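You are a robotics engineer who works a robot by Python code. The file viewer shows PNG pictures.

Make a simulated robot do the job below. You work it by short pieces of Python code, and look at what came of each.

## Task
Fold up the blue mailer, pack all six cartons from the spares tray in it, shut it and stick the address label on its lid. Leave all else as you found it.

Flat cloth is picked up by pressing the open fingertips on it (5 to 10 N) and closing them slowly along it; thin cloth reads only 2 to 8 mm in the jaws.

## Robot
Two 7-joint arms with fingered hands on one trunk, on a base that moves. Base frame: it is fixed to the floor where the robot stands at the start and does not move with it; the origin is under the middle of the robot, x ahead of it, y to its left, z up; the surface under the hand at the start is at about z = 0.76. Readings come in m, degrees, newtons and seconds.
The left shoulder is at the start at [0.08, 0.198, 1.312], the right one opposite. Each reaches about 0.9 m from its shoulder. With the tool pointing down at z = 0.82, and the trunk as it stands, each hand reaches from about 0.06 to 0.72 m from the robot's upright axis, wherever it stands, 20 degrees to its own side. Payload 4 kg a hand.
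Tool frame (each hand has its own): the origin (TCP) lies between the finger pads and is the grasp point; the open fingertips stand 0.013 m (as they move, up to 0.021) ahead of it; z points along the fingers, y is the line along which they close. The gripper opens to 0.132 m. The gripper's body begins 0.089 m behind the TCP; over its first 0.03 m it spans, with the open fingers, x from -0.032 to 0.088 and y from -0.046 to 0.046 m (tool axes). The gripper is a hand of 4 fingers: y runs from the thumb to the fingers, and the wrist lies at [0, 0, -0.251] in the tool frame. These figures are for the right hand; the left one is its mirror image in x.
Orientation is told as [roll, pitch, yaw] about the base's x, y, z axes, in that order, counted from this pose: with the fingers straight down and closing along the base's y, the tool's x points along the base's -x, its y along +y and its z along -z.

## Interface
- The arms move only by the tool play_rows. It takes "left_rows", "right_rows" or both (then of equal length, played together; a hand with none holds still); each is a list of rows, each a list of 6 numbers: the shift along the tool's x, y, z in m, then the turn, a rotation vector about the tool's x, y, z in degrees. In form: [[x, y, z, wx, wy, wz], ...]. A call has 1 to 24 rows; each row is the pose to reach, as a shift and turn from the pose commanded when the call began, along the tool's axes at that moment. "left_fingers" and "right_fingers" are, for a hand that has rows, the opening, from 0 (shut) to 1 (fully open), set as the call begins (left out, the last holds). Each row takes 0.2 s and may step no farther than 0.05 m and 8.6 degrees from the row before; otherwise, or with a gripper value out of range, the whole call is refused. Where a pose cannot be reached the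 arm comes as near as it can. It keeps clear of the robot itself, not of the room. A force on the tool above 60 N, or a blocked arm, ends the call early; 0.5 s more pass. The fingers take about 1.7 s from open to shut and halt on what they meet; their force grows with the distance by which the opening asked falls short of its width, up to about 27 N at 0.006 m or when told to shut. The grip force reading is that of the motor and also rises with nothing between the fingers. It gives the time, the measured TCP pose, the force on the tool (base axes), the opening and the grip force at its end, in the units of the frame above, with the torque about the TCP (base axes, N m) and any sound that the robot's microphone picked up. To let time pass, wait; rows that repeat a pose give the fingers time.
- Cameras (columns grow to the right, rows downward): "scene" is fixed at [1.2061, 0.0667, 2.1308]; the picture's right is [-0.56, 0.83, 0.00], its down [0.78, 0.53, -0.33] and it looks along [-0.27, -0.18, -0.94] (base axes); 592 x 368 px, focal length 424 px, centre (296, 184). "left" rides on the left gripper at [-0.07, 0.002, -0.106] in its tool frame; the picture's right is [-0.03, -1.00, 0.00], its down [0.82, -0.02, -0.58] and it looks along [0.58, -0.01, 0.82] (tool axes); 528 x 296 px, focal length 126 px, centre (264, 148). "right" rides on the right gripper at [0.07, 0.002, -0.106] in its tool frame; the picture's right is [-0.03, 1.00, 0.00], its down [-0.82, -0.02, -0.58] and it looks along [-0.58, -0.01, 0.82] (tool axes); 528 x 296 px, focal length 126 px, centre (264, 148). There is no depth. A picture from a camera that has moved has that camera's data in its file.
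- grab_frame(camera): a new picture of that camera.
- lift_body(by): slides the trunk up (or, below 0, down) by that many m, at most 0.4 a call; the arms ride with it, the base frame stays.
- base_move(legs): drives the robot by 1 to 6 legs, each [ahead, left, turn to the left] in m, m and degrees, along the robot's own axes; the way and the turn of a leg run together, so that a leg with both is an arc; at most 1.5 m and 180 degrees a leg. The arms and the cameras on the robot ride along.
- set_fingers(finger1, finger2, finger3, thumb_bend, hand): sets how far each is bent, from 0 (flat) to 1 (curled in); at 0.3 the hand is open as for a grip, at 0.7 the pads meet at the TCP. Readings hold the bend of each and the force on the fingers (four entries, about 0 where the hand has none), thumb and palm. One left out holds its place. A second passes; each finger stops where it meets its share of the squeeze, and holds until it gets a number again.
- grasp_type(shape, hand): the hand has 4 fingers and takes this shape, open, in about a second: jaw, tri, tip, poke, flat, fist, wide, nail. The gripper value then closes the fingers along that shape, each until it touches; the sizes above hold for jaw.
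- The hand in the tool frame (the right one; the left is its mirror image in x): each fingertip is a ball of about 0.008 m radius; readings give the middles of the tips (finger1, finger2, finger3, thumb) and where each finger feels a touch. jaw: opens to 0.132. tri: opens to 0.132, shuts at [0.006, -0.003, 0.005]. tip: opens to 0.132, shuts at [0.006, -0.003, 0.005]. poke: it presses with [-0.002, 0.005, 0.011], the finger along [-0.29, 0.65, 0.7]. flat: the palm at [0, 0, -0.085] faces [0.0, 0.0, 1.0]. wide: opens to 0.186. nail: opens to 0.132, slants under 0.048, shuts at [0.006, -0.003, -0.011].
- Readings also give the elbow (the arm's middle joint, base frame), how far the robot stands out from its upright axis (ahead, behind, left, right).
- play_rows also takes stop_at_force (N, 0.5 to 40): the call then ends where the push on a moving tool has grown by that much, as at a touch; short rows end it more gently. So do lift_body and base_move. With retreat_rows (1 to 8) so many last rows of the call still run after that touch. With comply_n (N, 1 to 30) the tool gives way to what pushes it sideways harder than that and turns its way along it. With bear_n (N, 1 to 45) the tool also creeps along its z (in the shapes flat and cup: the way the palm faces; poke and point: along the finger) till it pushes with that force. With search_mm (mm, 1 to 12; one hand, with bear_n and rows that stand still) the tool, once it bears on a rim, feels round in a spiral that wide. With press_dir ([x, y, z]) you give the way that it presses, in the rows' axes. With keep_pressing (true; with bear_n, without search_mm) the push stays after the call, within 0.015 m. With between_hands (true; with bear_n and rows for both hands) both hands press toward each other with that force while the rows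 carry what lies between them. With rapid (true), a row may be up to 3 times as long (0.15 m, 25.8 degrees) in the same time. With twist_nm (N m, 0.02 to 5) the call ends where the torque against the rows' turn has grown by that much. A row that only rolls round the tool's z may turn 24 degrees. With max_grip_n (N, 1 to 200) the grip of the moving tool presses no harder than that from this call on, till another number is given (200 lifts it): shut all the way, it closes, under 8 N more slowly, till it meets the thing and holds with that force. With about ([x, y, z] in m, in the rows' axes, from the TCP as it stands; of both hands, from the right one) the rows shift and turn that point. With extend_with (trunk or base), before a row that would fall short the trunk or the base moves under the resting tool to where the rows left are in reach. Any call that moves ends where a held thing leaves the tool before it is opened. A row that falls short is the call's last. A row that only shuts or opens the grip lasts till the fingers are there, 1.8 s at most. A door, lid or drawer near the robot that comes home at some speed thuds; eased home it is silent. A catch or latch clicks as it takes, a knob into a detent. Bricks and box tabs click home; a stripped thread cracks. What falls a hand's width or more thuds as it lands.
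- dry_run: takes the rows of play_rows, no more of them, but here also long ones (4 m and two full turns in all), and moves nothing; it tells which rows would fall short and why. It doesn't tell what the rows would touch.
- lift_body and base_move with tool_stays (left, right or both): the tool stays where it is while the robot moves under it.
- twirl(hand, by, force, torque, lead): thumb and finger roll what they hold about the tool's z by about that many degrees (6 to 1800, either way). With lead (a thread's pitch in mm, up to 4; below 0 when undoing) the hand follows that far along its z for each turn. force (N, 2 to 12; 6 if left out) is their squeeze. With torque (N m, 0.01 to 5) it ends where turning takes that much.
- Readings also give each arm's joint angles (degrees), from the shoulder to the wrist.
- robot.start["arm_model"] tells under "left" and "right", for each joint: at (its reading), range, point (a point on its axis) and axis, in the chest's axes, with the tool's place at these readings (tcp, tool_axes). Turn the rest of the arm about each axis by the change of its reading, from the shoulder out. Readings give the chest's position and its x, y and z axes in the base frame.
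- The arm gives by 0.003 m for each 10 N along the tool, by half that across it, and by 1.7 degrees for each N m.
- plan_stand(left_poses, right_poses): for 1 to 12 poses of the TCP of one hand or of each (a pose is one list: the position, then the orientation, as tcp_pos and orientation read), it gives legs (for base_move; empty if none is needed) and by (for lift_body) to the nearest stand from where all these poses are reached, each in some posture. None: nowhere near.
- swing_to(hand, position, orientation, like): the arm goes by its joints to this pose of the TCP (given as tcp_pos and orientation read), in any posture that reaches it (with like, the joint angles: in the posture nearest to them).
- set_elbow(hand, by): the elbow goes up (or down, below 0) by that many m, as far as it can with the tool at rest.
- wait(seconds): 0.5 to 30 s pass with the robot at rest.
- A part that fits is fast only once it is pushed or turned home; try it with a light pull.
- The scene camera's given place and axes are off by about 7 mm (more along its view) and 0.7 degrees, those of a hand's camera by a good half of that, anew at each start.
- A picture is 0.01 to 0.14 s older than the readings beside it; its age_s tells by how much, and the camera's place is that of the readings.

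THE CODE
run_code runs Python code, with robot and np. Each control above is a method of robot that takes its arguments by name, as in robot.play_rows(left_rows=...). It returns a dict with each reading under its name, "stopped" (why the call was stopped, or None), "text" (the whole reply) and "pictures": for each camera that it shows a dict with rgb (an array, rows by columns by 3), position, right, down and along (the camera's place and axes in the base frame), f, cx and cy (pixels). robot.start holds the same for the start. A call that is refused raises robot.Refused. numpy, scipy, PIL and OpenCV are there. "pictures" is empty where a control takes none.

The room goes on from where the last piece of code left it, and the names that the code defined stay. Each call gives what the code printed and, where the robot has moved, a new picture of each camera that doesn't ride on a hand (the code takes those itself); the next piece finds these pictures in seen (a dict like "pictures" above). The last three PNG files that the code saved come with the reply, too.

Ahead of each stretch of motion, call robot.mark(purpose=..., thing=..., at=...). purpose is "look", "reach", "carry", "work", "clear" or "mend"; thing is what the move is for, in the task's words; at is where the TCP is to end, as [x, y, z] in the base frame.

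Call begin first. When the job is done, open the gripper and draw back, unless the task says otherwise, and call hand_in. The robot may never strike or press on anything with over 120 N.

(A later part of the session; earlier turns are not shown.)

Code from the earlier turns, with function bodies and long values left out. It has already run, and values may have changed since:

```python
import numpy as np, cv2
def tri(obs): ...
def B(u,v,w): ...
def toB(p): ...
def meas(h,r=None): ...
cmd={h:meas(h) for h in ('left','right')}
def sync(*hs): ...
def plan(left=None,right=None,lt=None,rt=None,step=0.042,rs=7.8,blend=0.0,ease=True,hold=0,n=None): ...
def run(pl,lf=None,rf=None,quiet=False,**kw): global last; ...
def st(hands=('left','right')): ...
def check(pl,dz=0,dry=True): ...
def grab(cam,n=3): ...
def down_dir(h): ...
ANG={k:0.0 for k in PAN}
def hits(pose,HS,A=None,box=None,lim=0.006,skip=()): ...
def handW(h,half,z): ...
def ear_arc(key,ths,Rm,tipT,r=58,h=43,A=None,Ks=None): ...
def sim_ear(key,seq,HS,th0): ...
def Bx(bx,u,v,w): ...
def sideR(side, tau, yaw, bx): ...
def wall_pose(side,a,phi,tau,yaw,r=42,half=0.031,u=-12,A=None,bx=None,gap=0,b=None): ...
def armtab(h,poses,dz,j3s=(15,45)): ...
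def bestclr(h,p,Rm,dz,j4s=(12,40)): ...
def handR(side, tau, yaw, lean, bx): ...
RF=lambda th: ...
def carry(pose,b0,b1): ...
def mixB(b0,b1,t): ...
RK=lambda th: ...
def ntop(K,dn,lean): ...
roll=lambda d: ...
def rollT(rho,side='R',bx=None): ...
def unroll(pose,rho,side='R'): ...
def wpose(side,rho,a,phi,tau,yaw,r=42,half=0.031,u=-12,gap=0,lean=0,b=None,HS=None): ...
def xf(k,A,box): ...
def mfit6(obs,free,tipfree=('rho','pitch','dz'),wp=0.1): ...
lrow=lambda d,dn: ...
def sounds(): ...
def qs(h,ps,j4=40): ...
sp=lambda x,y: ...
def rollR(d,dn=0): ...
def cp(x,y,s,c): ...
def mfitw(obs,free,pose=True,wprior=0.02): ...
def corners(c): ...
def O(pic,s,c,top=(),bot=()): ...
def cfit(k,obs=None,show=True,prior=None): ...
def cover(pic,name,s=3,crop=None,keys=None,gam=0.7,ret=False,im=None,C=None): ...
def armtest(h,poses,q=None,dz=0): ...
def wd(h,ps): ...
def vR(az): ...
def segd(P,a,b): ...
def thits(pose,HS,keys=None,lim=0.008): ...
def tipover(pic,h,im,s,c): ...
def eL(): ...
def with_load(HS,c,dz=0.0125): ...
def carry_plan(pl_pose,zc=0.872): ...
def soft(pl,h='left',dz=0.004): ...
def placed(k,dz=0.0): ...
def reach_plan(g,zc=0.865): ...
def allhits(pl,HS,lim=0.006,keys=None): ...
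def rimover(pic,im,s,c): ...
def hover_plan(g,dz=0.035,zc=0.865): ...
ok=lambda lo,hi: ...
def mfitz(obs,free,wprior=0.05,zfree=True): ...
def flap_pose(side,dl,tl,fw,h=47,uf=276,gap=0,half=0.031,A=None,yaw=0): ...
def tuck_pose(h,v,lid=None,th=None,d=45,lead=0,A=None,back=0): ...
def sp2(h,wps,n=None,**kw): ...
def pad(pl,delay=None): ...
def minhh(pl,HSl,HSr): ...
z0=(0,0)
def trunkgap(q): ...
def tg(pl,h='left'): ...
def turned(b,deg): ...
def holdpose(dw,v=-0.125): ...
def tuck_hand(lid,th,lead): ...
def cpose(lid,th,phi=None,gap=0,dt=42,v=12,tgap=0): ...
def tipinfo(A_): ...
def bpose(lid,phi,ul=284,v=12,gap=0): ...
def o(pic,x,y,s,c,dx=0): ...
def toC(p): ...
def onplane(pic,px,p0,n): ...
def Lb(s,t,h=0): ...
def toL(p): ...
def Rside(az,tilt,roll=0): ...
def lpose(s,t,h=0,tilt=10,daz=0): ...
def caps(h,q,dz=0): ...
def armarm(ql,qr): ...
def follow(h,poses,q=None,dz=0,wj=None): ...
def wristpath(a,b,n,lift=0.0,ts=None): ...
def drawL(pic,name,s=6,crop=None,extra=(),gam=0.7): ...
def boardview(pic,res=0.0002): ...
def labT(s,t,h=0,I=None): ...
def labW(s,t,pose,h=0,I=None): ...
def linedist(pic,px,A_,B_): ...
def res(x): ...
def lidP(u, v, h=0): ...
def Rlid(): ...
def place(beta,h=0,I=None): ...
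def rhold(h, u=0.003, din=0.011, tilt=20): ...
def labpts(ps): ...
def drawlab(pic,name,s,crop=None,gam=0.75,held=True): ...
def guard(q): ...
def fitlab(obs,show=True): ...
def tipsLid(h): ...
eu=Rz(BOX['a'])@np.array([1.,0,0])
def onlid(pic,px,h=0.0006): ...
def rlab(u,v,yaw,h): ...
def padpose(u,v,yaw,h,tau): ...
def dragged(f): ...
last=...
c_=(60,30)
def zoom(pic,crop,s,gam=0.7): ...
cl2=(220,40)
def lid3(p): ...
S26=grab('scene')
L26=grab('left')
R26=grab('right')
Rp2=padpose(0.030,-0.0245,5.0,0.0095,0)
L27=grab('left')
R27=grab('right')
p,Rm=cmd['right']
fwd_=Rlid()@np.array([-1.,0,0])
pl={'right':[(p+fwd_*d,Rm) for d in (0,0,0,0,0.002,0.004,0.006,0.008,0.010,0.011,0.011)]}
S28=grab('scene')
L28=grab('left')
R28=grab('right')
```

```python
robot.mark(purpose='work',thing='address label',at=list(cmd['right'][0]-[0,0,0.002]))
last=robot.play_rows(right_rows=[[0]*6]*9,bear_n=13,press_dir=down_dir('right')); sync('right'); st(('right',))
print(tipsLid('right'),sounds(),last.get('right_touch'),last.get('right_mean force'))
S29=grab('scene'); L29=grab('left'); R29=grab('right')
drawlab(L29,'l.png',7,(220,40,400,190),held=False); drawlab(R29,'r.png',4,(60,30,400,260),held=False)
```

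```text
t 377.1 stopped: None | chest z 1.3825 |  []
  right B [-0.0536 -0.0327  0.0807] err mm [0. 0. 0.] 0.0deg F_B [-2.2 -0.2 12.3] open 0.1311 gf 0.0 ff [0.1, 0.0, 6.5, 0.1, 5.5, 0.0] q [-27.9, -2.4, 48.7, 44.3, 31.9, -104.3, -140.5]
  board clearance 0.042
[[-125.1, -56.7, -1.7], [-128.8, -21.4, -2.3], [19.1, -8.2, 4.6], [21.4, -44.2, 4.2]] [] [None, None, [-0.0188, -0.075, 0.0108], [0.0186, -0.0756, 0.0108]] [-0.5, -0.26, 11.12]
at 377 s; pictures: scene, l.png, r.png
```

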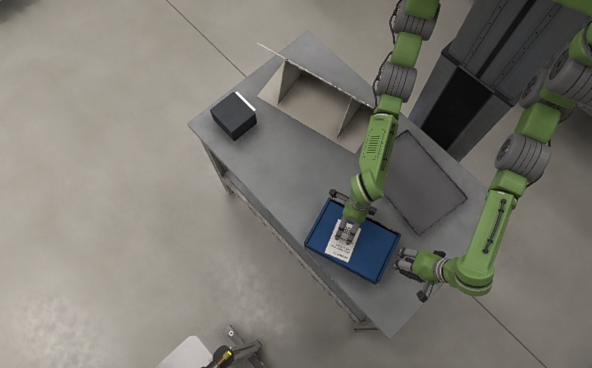

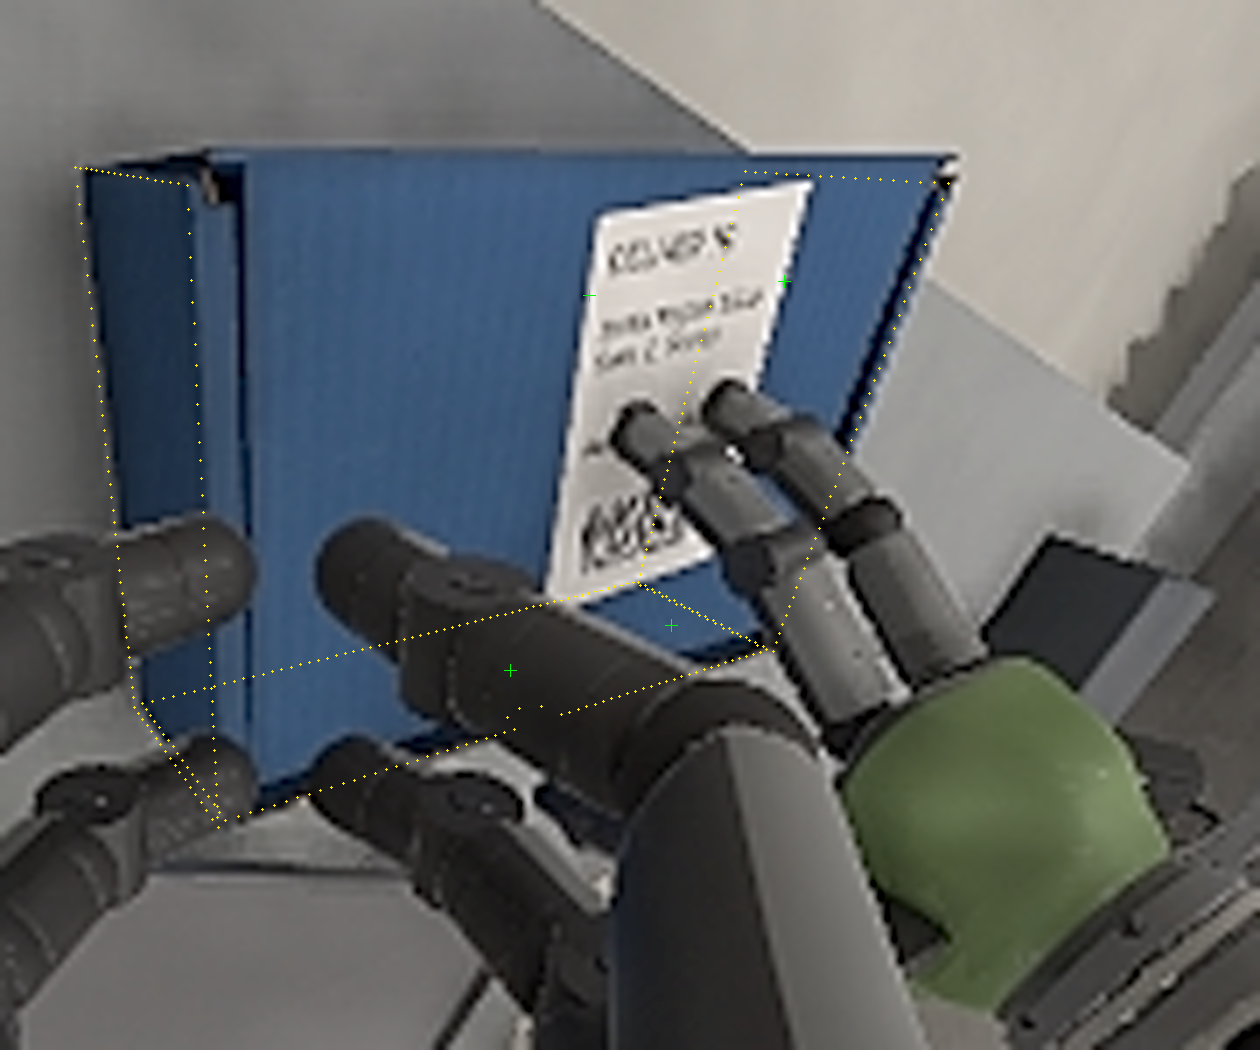

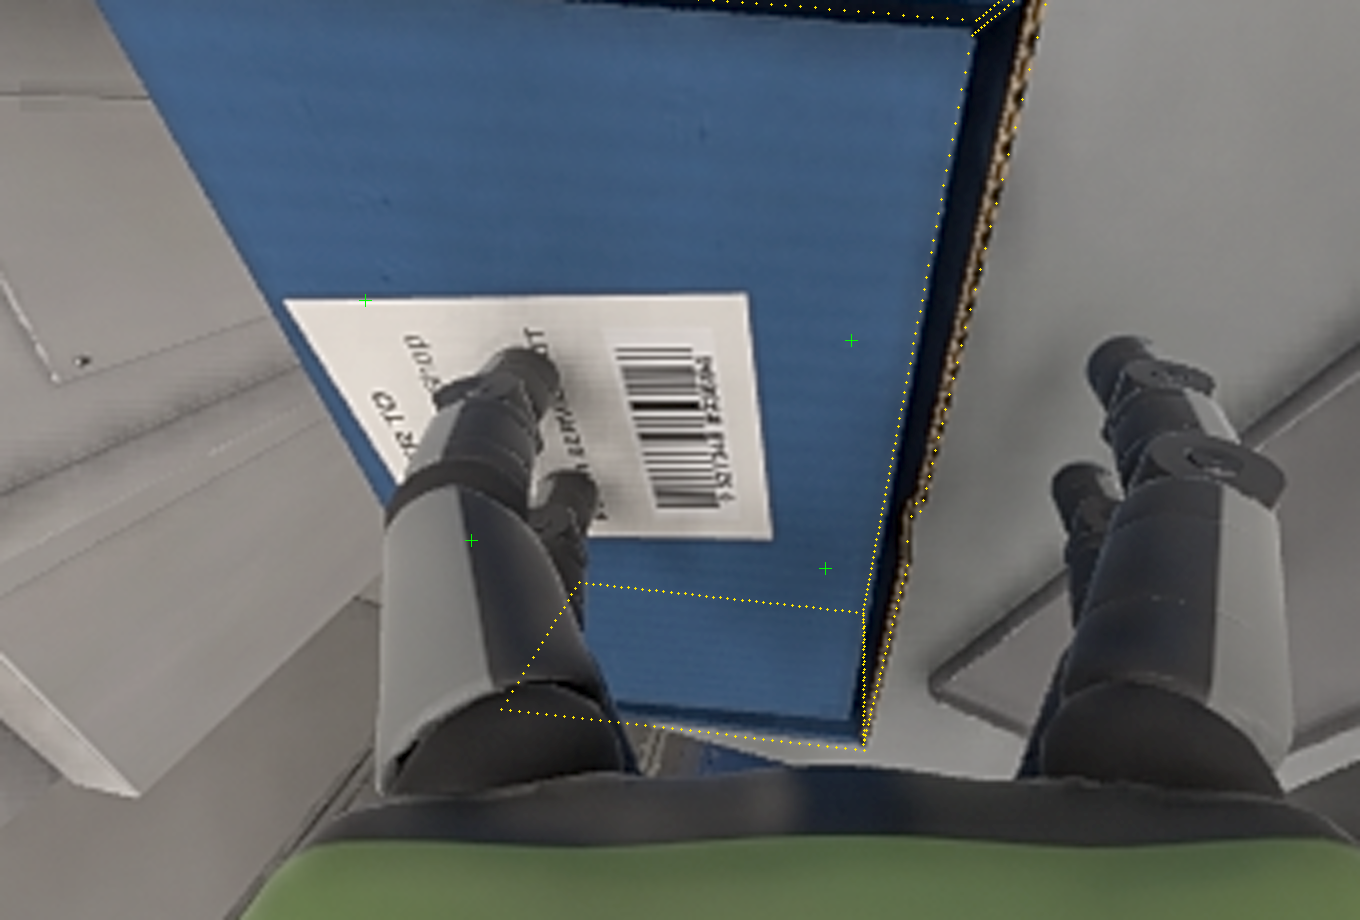

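```python
Rv_=rhold(0,tilt=0)[1]
Rsq=(B(0.005,-0.036,0.100),Rv_)
p,Rm=cmd['right']
pl=plan(right=[(p+[0,0,0.022],Rm),Rsq],blend=0.012,step=0.025)
check(pl,dry=False)
robot.mark(purpose='mend',thing='mailer back wall',at=list(B(0.005,-0.036,0.066)))
run(pl)
last=robot.grasp_type(shape='wide',hand='right'); st(('right',)); print(last['right_fingertips'])
def tipsB(h):
    p,Rm=meas(h); return np.array([toB(p+Rm@np.array(t))*1000 for t in last[h+'_fingertips']]).round(1).tolist()
print(tipsB('right'))
S30=grab('scene'); L30=grab('left'); R30=grab('right')
drawlab(L30,'l.png',7,(220,25,400,175),held=False); drawlab(R30,'r.png',3,held=False)
```

```text
right 5 rows; ik err [0.002 0.001 0.048] q end [ -26.   21.   37.   29.   33. -105. -138.]
t 378.5 stopped: None | chest z 1.3813 |  []
  right B [ 0.0034 -0.0359  0.0904] err mm [-1.6  0.1 -9.6] 1.8deg F_B [-2.9  1.4  4.8] open 0.1317 gf 0.0 ff [0.0, 0.1, 2.3, 0.1, 2.2, 0.0] q [-25.8, 22.7, 35.2, 26.6, 33.0, -104.2, -138.2]
  board clearance 0.092
t 379.4 stopped: None | chest z 1.3812 |  []
  right B [ 0.0038 -0.035   0.0884] err mm [ -1.2   1.  -11.6] 2.1deg F_B [ 0.1 -0.4  0.2] open 0.1859 gf 0.1 ff [0.0, 0.0, 0.1, 0.0, 0.0, 0.1] q [-25.8, 23.2, 34.8, 26.3, 32.9, -104.1, -138.1]
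  board clearance 0.092
[[0.0174, 0.1023, -0.0127], [-0.018, 0.1014, -0.0125], [-0.0184, -0.1012, -0.0123], [0.0182, -0.1006, -0.0137]]
[[-97.8, -53.2, 104.8], [-97.2, -17.7, 104.6], [105.2, -15.8, 97.0], [105.0, -52.5, 98.4]]
at 379 s; pictures: scene, l.png, r.png
```

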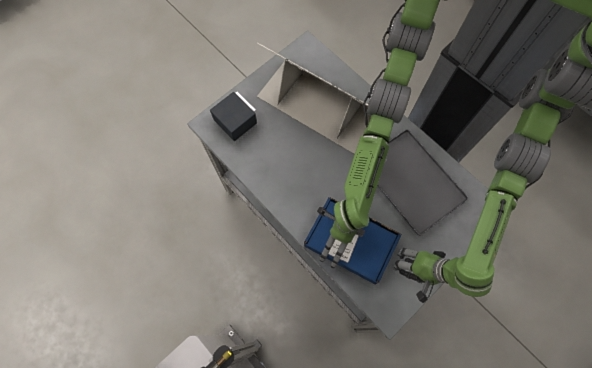

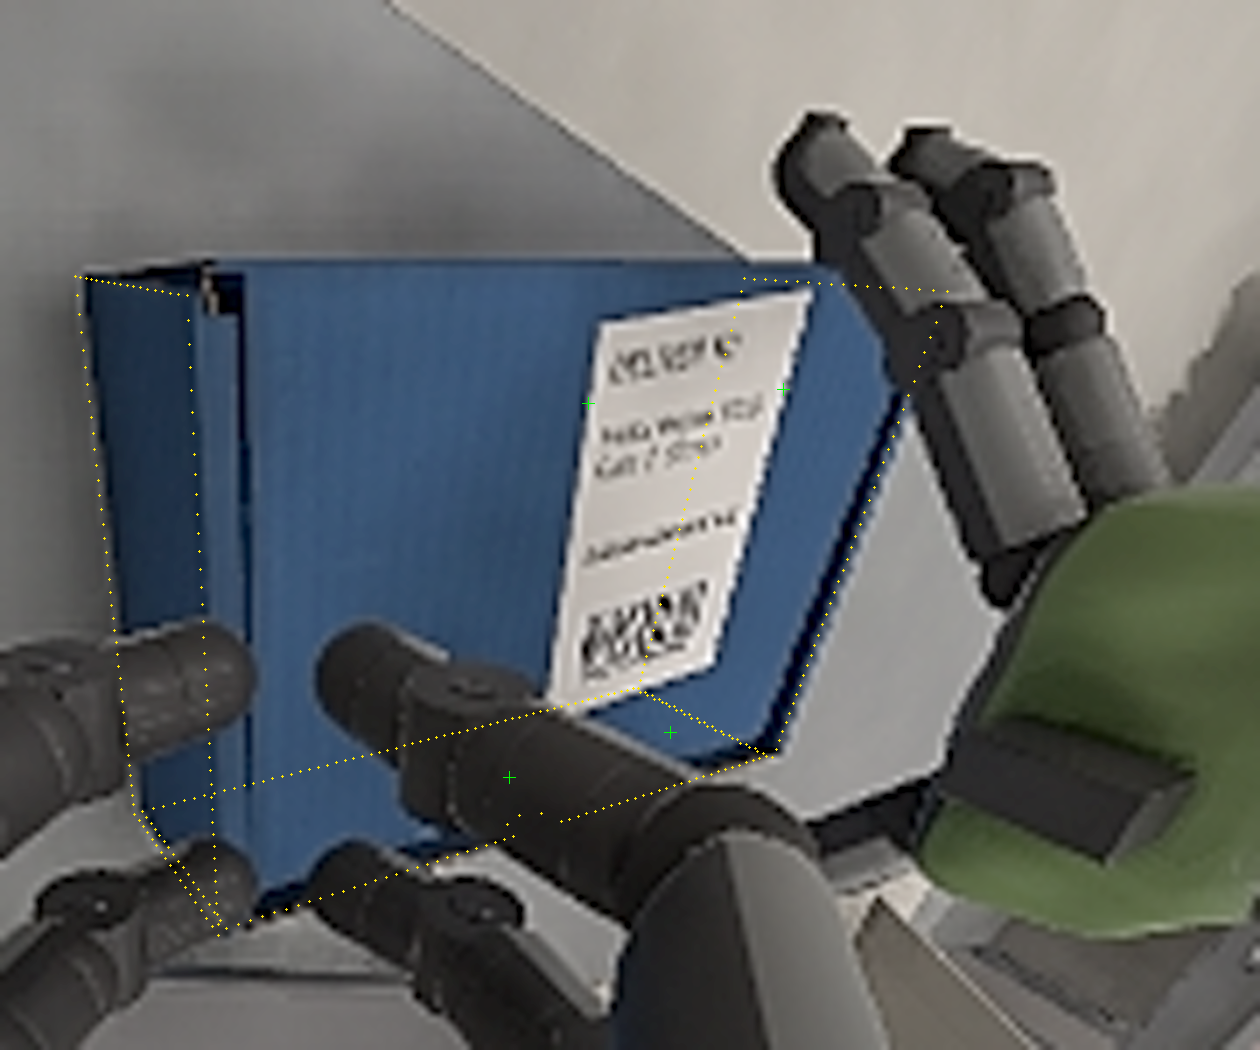

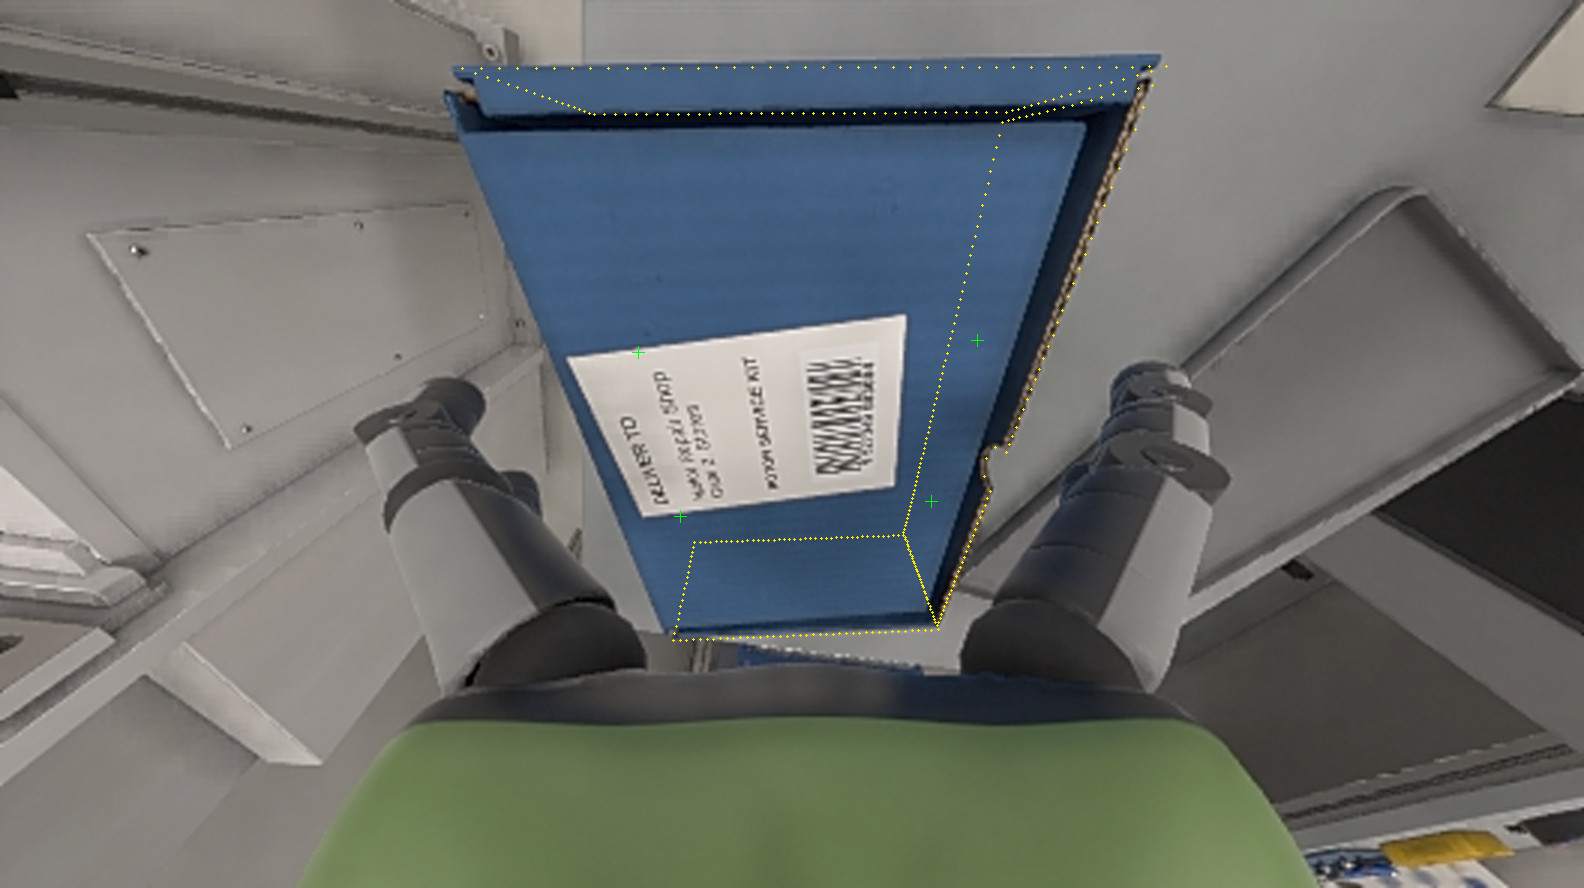

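```python
sync('right')
for nm,px in (('back1',(462,140)),('back2',(560,365)),('back3',(665,620)),('front outer1',(1145,100)),('front outer2',(1030,400)),('front outer3',(968,560)),('label farR',(567,358)),('label nearR',(906,315)),('label nearL',(894,486)),('label farL',(641,517)),('lid frontR',(1085,125))):
    print(nm,onlid(R30,cp(*px,3,z0),0.002 if 'outer' in nm else -0.001).round(1))
p_,e=tri([o(R30,447,93,3,z0),o(L29,960,155,7,cl2)]); print('K top right',(toB(p_)*1000).round(1),e)
p_,e=tri([o(R30,1150,82,3,z0),o(S30,0,0,1,z0)][:1]+[o(R29,1035,0,4,c_)]) if False else (None,None)
HW=handW('right',0.1012,-0.0126)
for uu in (0.003,0.005,0.007):
    for ww in (0.060,0.057):
        A_=dict(ANG); A_.update(K=82.6,lid=99.8,tuck=80)
        print(uu,ww,hits((B(uu,-0.036,ww),Rv_),HW,A_,lim=0.007))
```

```text
back1 [  87.1 -113.3]
back2 [ 84.6 -55.2]
back3 [81.3 99.5]
front outer1 [ -80.7 -120.3]
front outer2 [-82.3 -35.8]
front outer3 [-83.7  59.1]
label farR [ 81.6 -57.5]
label nearR [-29.9 -68.2]
label nearL [-37.2   6.9]
label farL [75.3 17. ]
lid frontR [ -69.3 -115.8]
K top right [  88.3 -122.3   77.4] [array([-2.7, -1. ]), array([-0.7,  0.6])]
0.003 0.06 {'F/f1.d': np.float64(3.1), 'F/f1.tip': np.float64(3.6), 'F/f2.d': np.float64(3.1), 'F/f2.tip': np.float64(3.6), 'K/f3.m': np.float64(6.3), 'K/f3.d': np.float64(-0.6), 'K/f3.tip': np.float64(-0.6), 'K/f4.m': np.float64(6.3), 'K/f4.d': np.float64(-0.6), 'K/f4.tip': np.float64(-0.6), 'lid/f3.m': np.float64(5.2), 'lid/f3.d': np.float64(-0.5), 'lid/f3.tip': np.float64(0.4), 'lid/f4.m': np.float64(5.2), 'lid/f4.d': np.float64(-0.5), 'lid/f4.tip': np.float64(0.4)}
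0.003 0.057 {'F/f1.m': np.float64(5.2), 'F/f1.d': np.float64(1.7), 'F/f1.tip': np.float64(3.4), 'F/f2.m': np.float64(5.2), 'F/f2.d': np.float64(1.7), 'F/f2.tip': np.float64(3.4), 'K/f3.m': np.float64(3.3), 'K/f3.d': np.float64(-2.4), 'K/f3.tip': np.float64(-0.8), 'K/f4.m': np.float64(3.3), 'K/f4.d': np.float64(-2.4), 'K/f4.tip': np.float64(-0.8), 'lid/f3.m': np.float64(2.3), 'lid/f3.d': np.float64(-1.9), 'lid/f3.tip': np.float64(0.7), 'lid/f4.m': np.float64(2.3), 'lid/f4.d': np.float64(-1.9), 'lid/f4.tip': np.float64(0.7)}
0.005 0.06 {'F/f1.d': np.float64(1.5), 'F/f1.tip': np.float64(1.7), 'F/f2.d': np.float64(1.5), 'F/f2.tip': np.float64(1.7), 'K/f3.m': np.float64(6.7), 'K/f3.d': np.float64(0.9), 'K/f3.tip': np.float64(1.3), 'K/f4.m': np.float64(6.7), 'K/f4.d': np.float64(0.9), 'K/f4.tip': np.float64(1.3), 'lid/f3.m': np.float64(5.7), 'lid/f3.d': np.float64(1.2), 'lid/f3.tip': np.float64(2.4), 'lid/f4.m': np.float64(5.7), 'lid/f4.d': np.float64(1.2), 'lid/f4.tip': np.float64(2.4)}
0.005 0.057 {'F/f1.m': np.float64(4.5), 'F/f1.d': np.float64(-0.2), 'F/f1.tip': np.float64(1.4), 'F/f2.m': np.float64(4.5), 'F/f2.d': np.float64(-0.2), 'F/f2.tip': np.float64(1.4), 'K/f3.m': np.float64(3.8), 'K/f3.d': np.float64(-0.7), 'K/f3.tip': np.float64(1.2), 'K/f4.m': np.float64(3.8), 'K/f4.d': np.float64(-0.7), 'K/f4.tip': np.float64(1.2), 'lid/f3.m': np.float64(2.9), 'lid/f3.d': np.float64(0.1), 'lid/f3.tip': np.float64(2.6), 'lid/f4.m': np.float64(2.9), 'lid/f4.d': np.float64(0.1), 'lid/f4.tip': np.float64(2.6)}
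0.007 0.06 {'F/f1.d': np.float64(0.1), 'F/f1.tip': np.float64(-0.3), 'F/f2.d': np.float64(0.1), 'F/f2.tip': np.float64(-0.3), 'K/f3.d': np.float64(2.6), 'K/f3.tip': np.float64(3.3), 'K/f4.d': np.float64(2.6), 'K/f4.tip': np.float64(3.3), 'lid/f3.m': np.float64(6.5), 'lid/f3.d': np.float64(3.0), 'lid/f3.tip': np.float64(4.4), 'lid/f4.m': np.float64(6.5), 'lid/f4.d': np.float64(3.0), 'lid/f4.tip': np.float64(4.4)}
0.007 0.057 {'F/f1.m': np.float64(4.1), 'F/f1.d': np.float64(-1.9), 'F/f1.tip': np.float64(-0.6), 'F/f2.m': np.float64(4.1), 'F/f2.d': np.float64(-1.9), 'F/f2.tip': np.float64(-0.6), 'K/f3.m': np.float64(4.5), 'K/f3.d': np.float64(1.2), 'K/f3.tip': np.float64(3.2), 'K/f4.m': np.float64(4.5), 'K/f4.d': np.float64(1.2), 'K/f4.tip': np.float64(3.2), 'lid/f3.m': np.float64(3.8), 'lid/f3.d': np.float64(1.7), 'lid/f3.tip': np.float64(4.6), 'lid/f4.m': np.float64(3.8), 'lid/f4.d': np.float64(1.7), 'lid/f4.tip': np.float64(4.6)}
at 379 s; pictures: none, as the robot has not moved
```

```python
T1=(B(0.0048,-0.036,0.074),Rv_); T2=(B(0.0048,-0.036,0.0635),Rv_)
pl=plan(right=[T1,T2],n=5)
robot.mark(purpose='mend',thing='mailer back wall',at=list(T2[0]))
run(pl,stop_at_force=5); print(tipsB('right'),last.get('right_touch'))
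L31=grab('left'); R31=grab('right')
drawlab(L31,'l.png',7,(220,25,400,175),held=False); drawlab(R31,'r.png',3,held=False)
```

```text
t 380.8 stopped: None | chest z 1.3813 |  []
  right B [ 0.0035 -0.0373  0.0625] err mm [-1.3 -1.3 -1. ] 0.4deg F_B [-1.3  0.3 -0.5] open 0.1858 gf 0.0 ff [0.0, 0.0, 0.0, 0.1, 0.0, 0.1] q [-25.8, 23.1, 31.2, 27.1, 29.9, -98.1, -140.3]
  board clearance 0.081
[[-99.0, -55.3, 76.5], [-98.3, -18.7, 74.9], [105.2, -18.9, 74.8], [104.2, -55.6, 75.5]] None
at 381 s; pictures: scene, l.png, r.png
```

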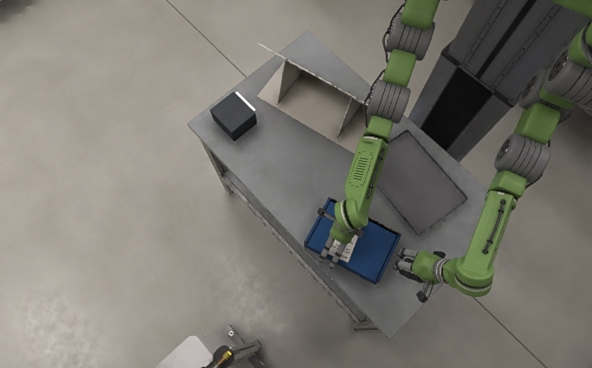

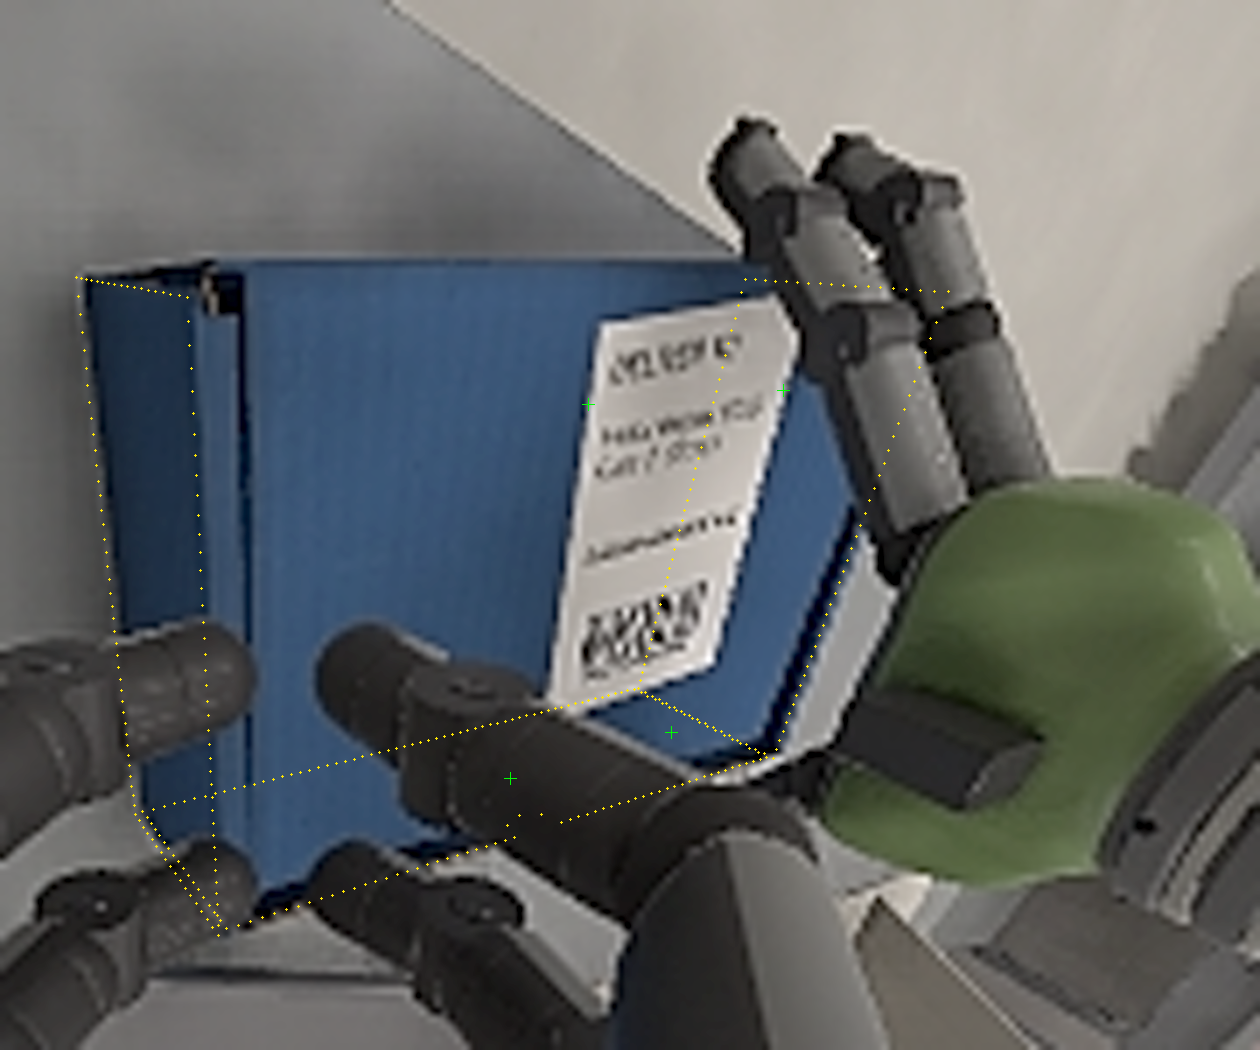

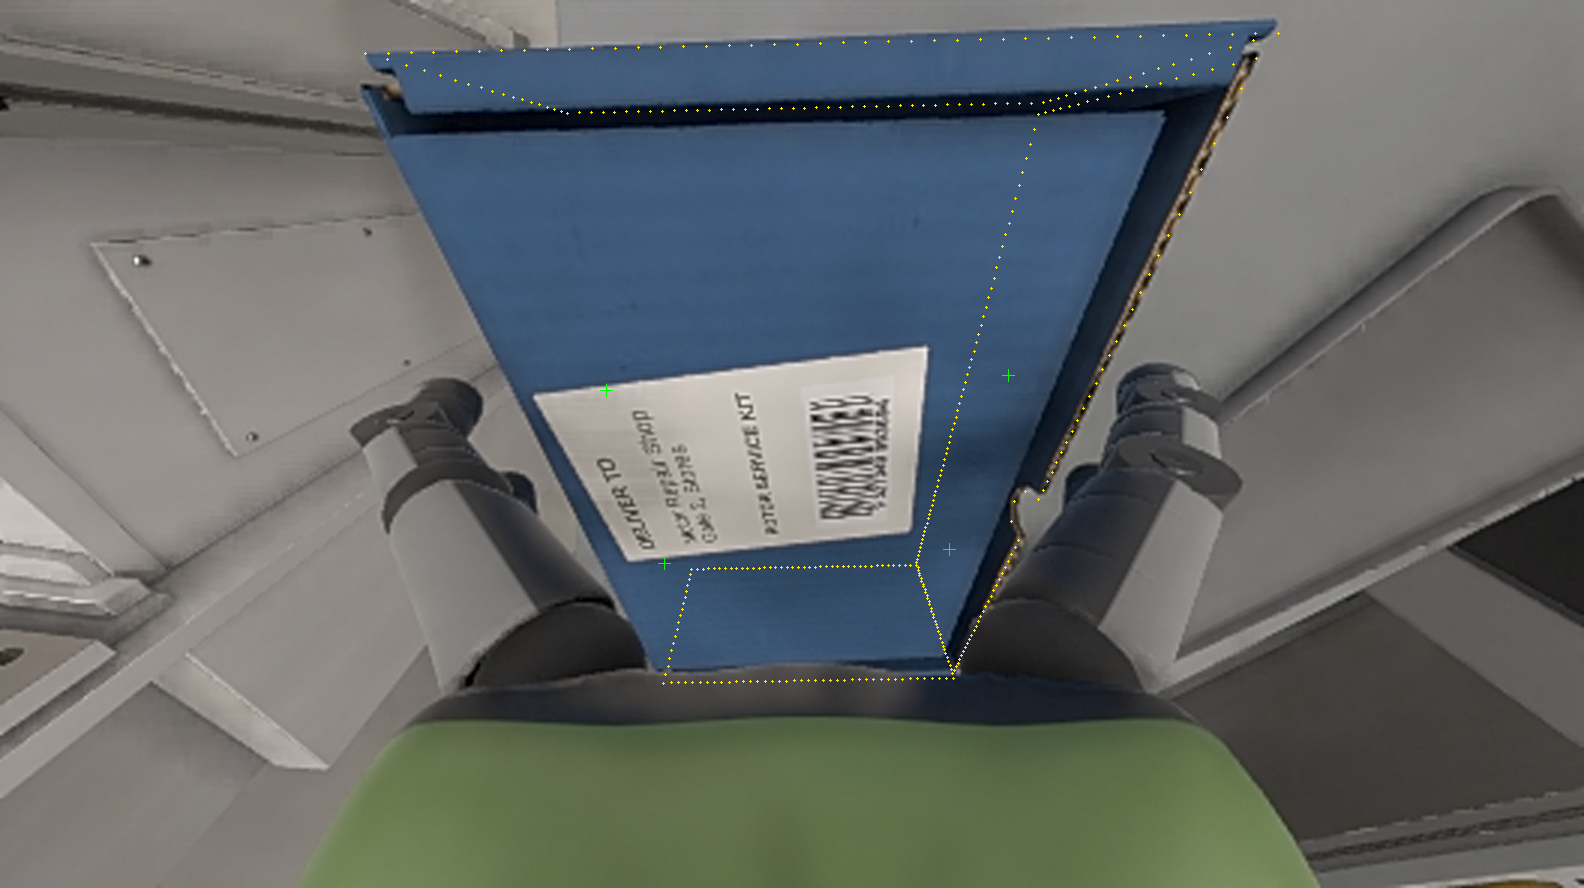

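```python
p,Rm=cmd['right']
pl={'right':[(p-eu*d-[0,0,z],Rm) for d,z in ((0.0015,0.002),(0.003,0.003),(0.003,0.003),(0.003,0.003),(0.003,0.003),(0.003,0.003))]}
robot.mark(purpose='mend',thing='mailer back wall',at=list(pl['right'][-1][0]))
run(pl,rf=0.154/0.186,max_grip_n=12); print(tipsB('right'),last.get('right_touch'),sounds())
L32=grab('left'); R32=grab('right')
drawlab(L32,'l.png',7,(220,25,400,175),held=False); drawlab(R32,'r.png',3,held=False)
```

```text
t 382.1 stopped: None | chest z 1.3831 |  []
  right B [ 0.    -0.037  0.063] err mm [-1.8 -1.   2.5] 0.4deg F_B [-2.3  0.3  4.8] open 0.1681 gf 11.9 ff [8.2, 7.2, 8.0, 0.0, 5.0, 0.0] q [-25.8, 22.3, 31.8, 27.5, 30.1, -98.4, -140.2]
  board clearance 0.081
[[-89.6, -54.4, 68.8], [-89.8, -19.2, 68.8], [89.7, -19.2, 67.5], [88.7, -55.5, 68.0]] [[0.0182, 0.0827, -0.011], [-0.0178, 0.0828, -0.0105], [-0.0176, -0.0829, -0.0122], [0.0185, -0.0824, -0.0121]] []
at 382 s; pictures: scene, l.png, r.png
```

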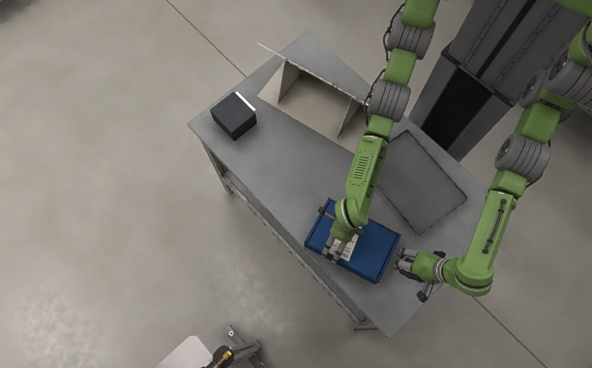

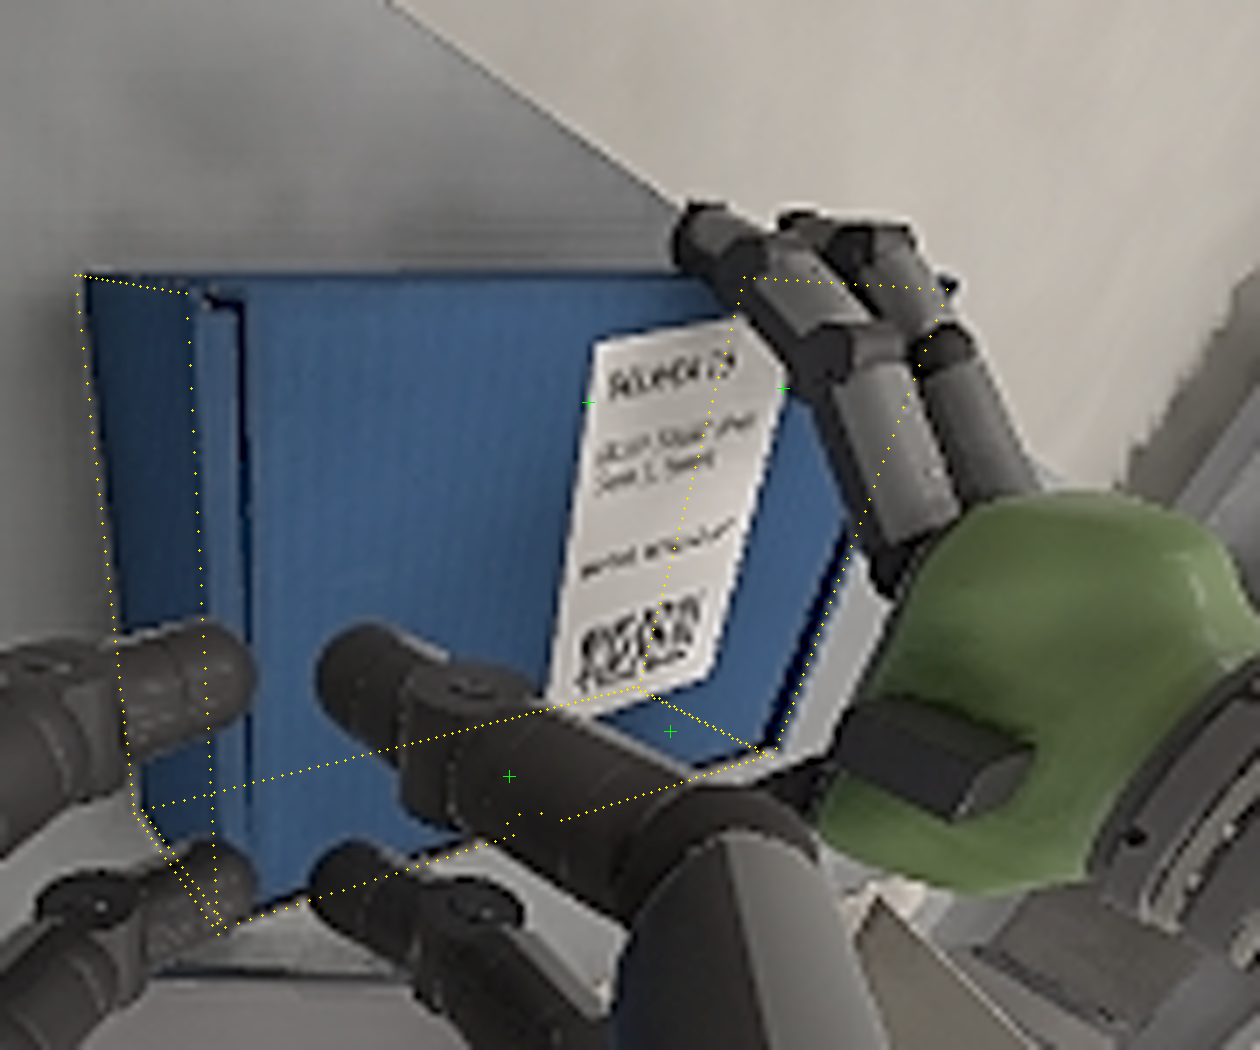

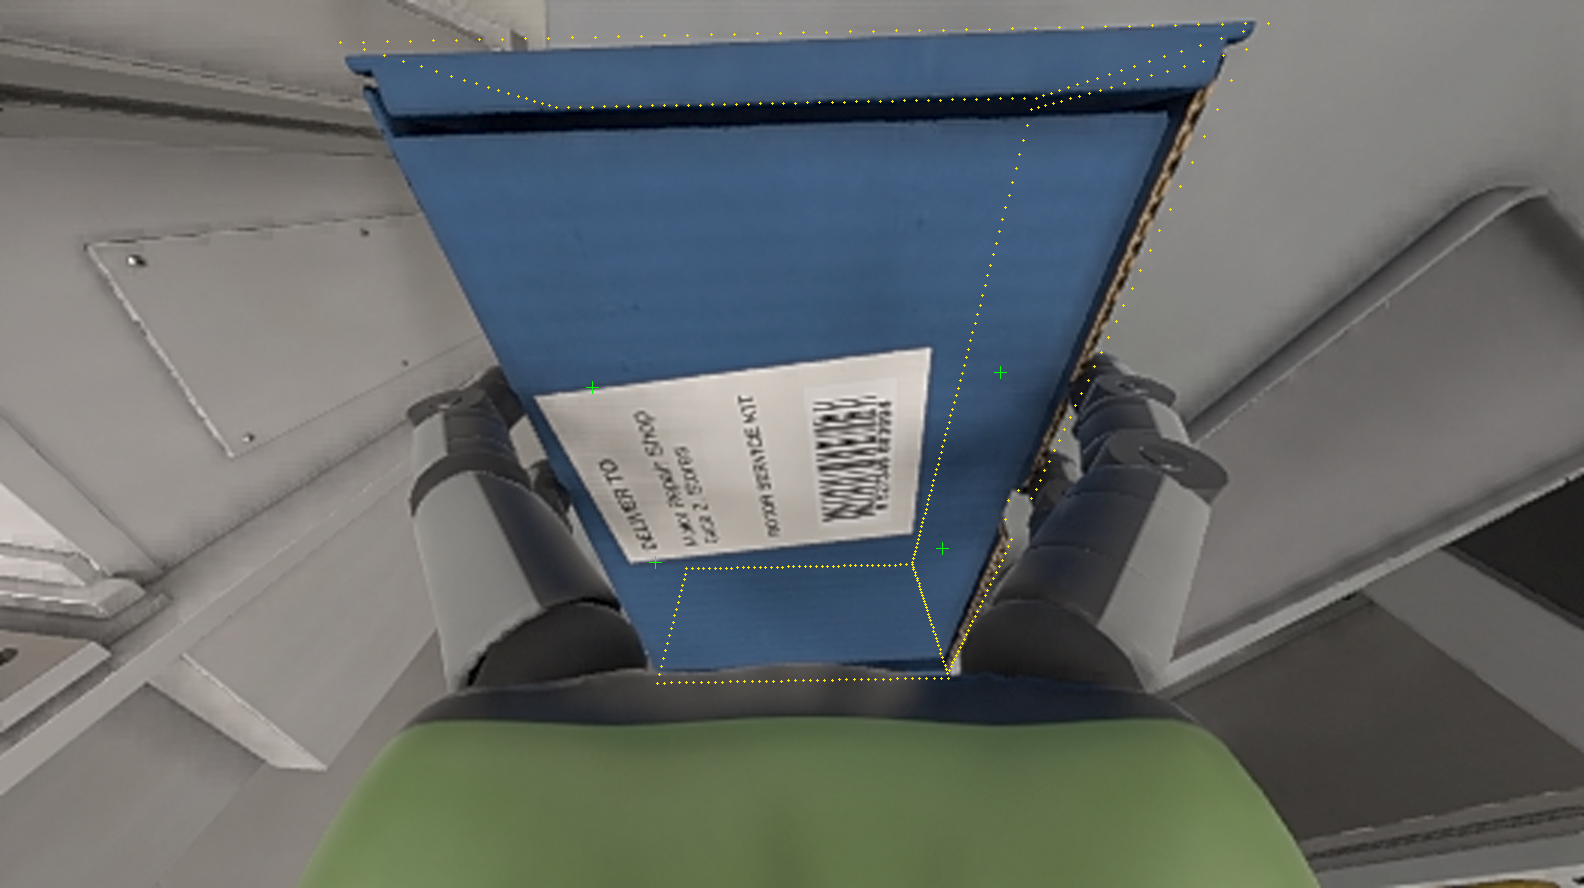

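```python
p,Rm=cmd['right']
pl={'right':[(p+[0,0,z],Rm) for z in (0,0.004,0.015,0.035,0.06,0.075)]}
robot.mark(purpose='clear',thing='mailer',at=list(pl['right'][-1][0]))
run(pl,rf=1.0); print(sounds())
S33=grab('scene'); L33=grab('left'); R33=grab('right')
drawlab(L33,'l.png',7,(220,25,400,175),held=False); drawlab(R33,'r.png',6,(150,10,390,200),held=False)
```

```text
t 385.8 stopped: None | chest z 1.3827 |  []
  right B [-0.0013 -0.0351  0.136 ] err mm [-3.1  0.9  0.5] 0.1deg F_B [ 0.7  0.4 -0.2] open 0.1857 gf 0.0 ff [0.0, 0.1, 0.0, 0.0, 0.0, 0.0] q [-25.9, 14.8, 47.0, 30.8, 37.2, -113.0, -133.0]
  board clearance 0.092
[]
at 386 s; pictures: scene, l.png, r.png
```

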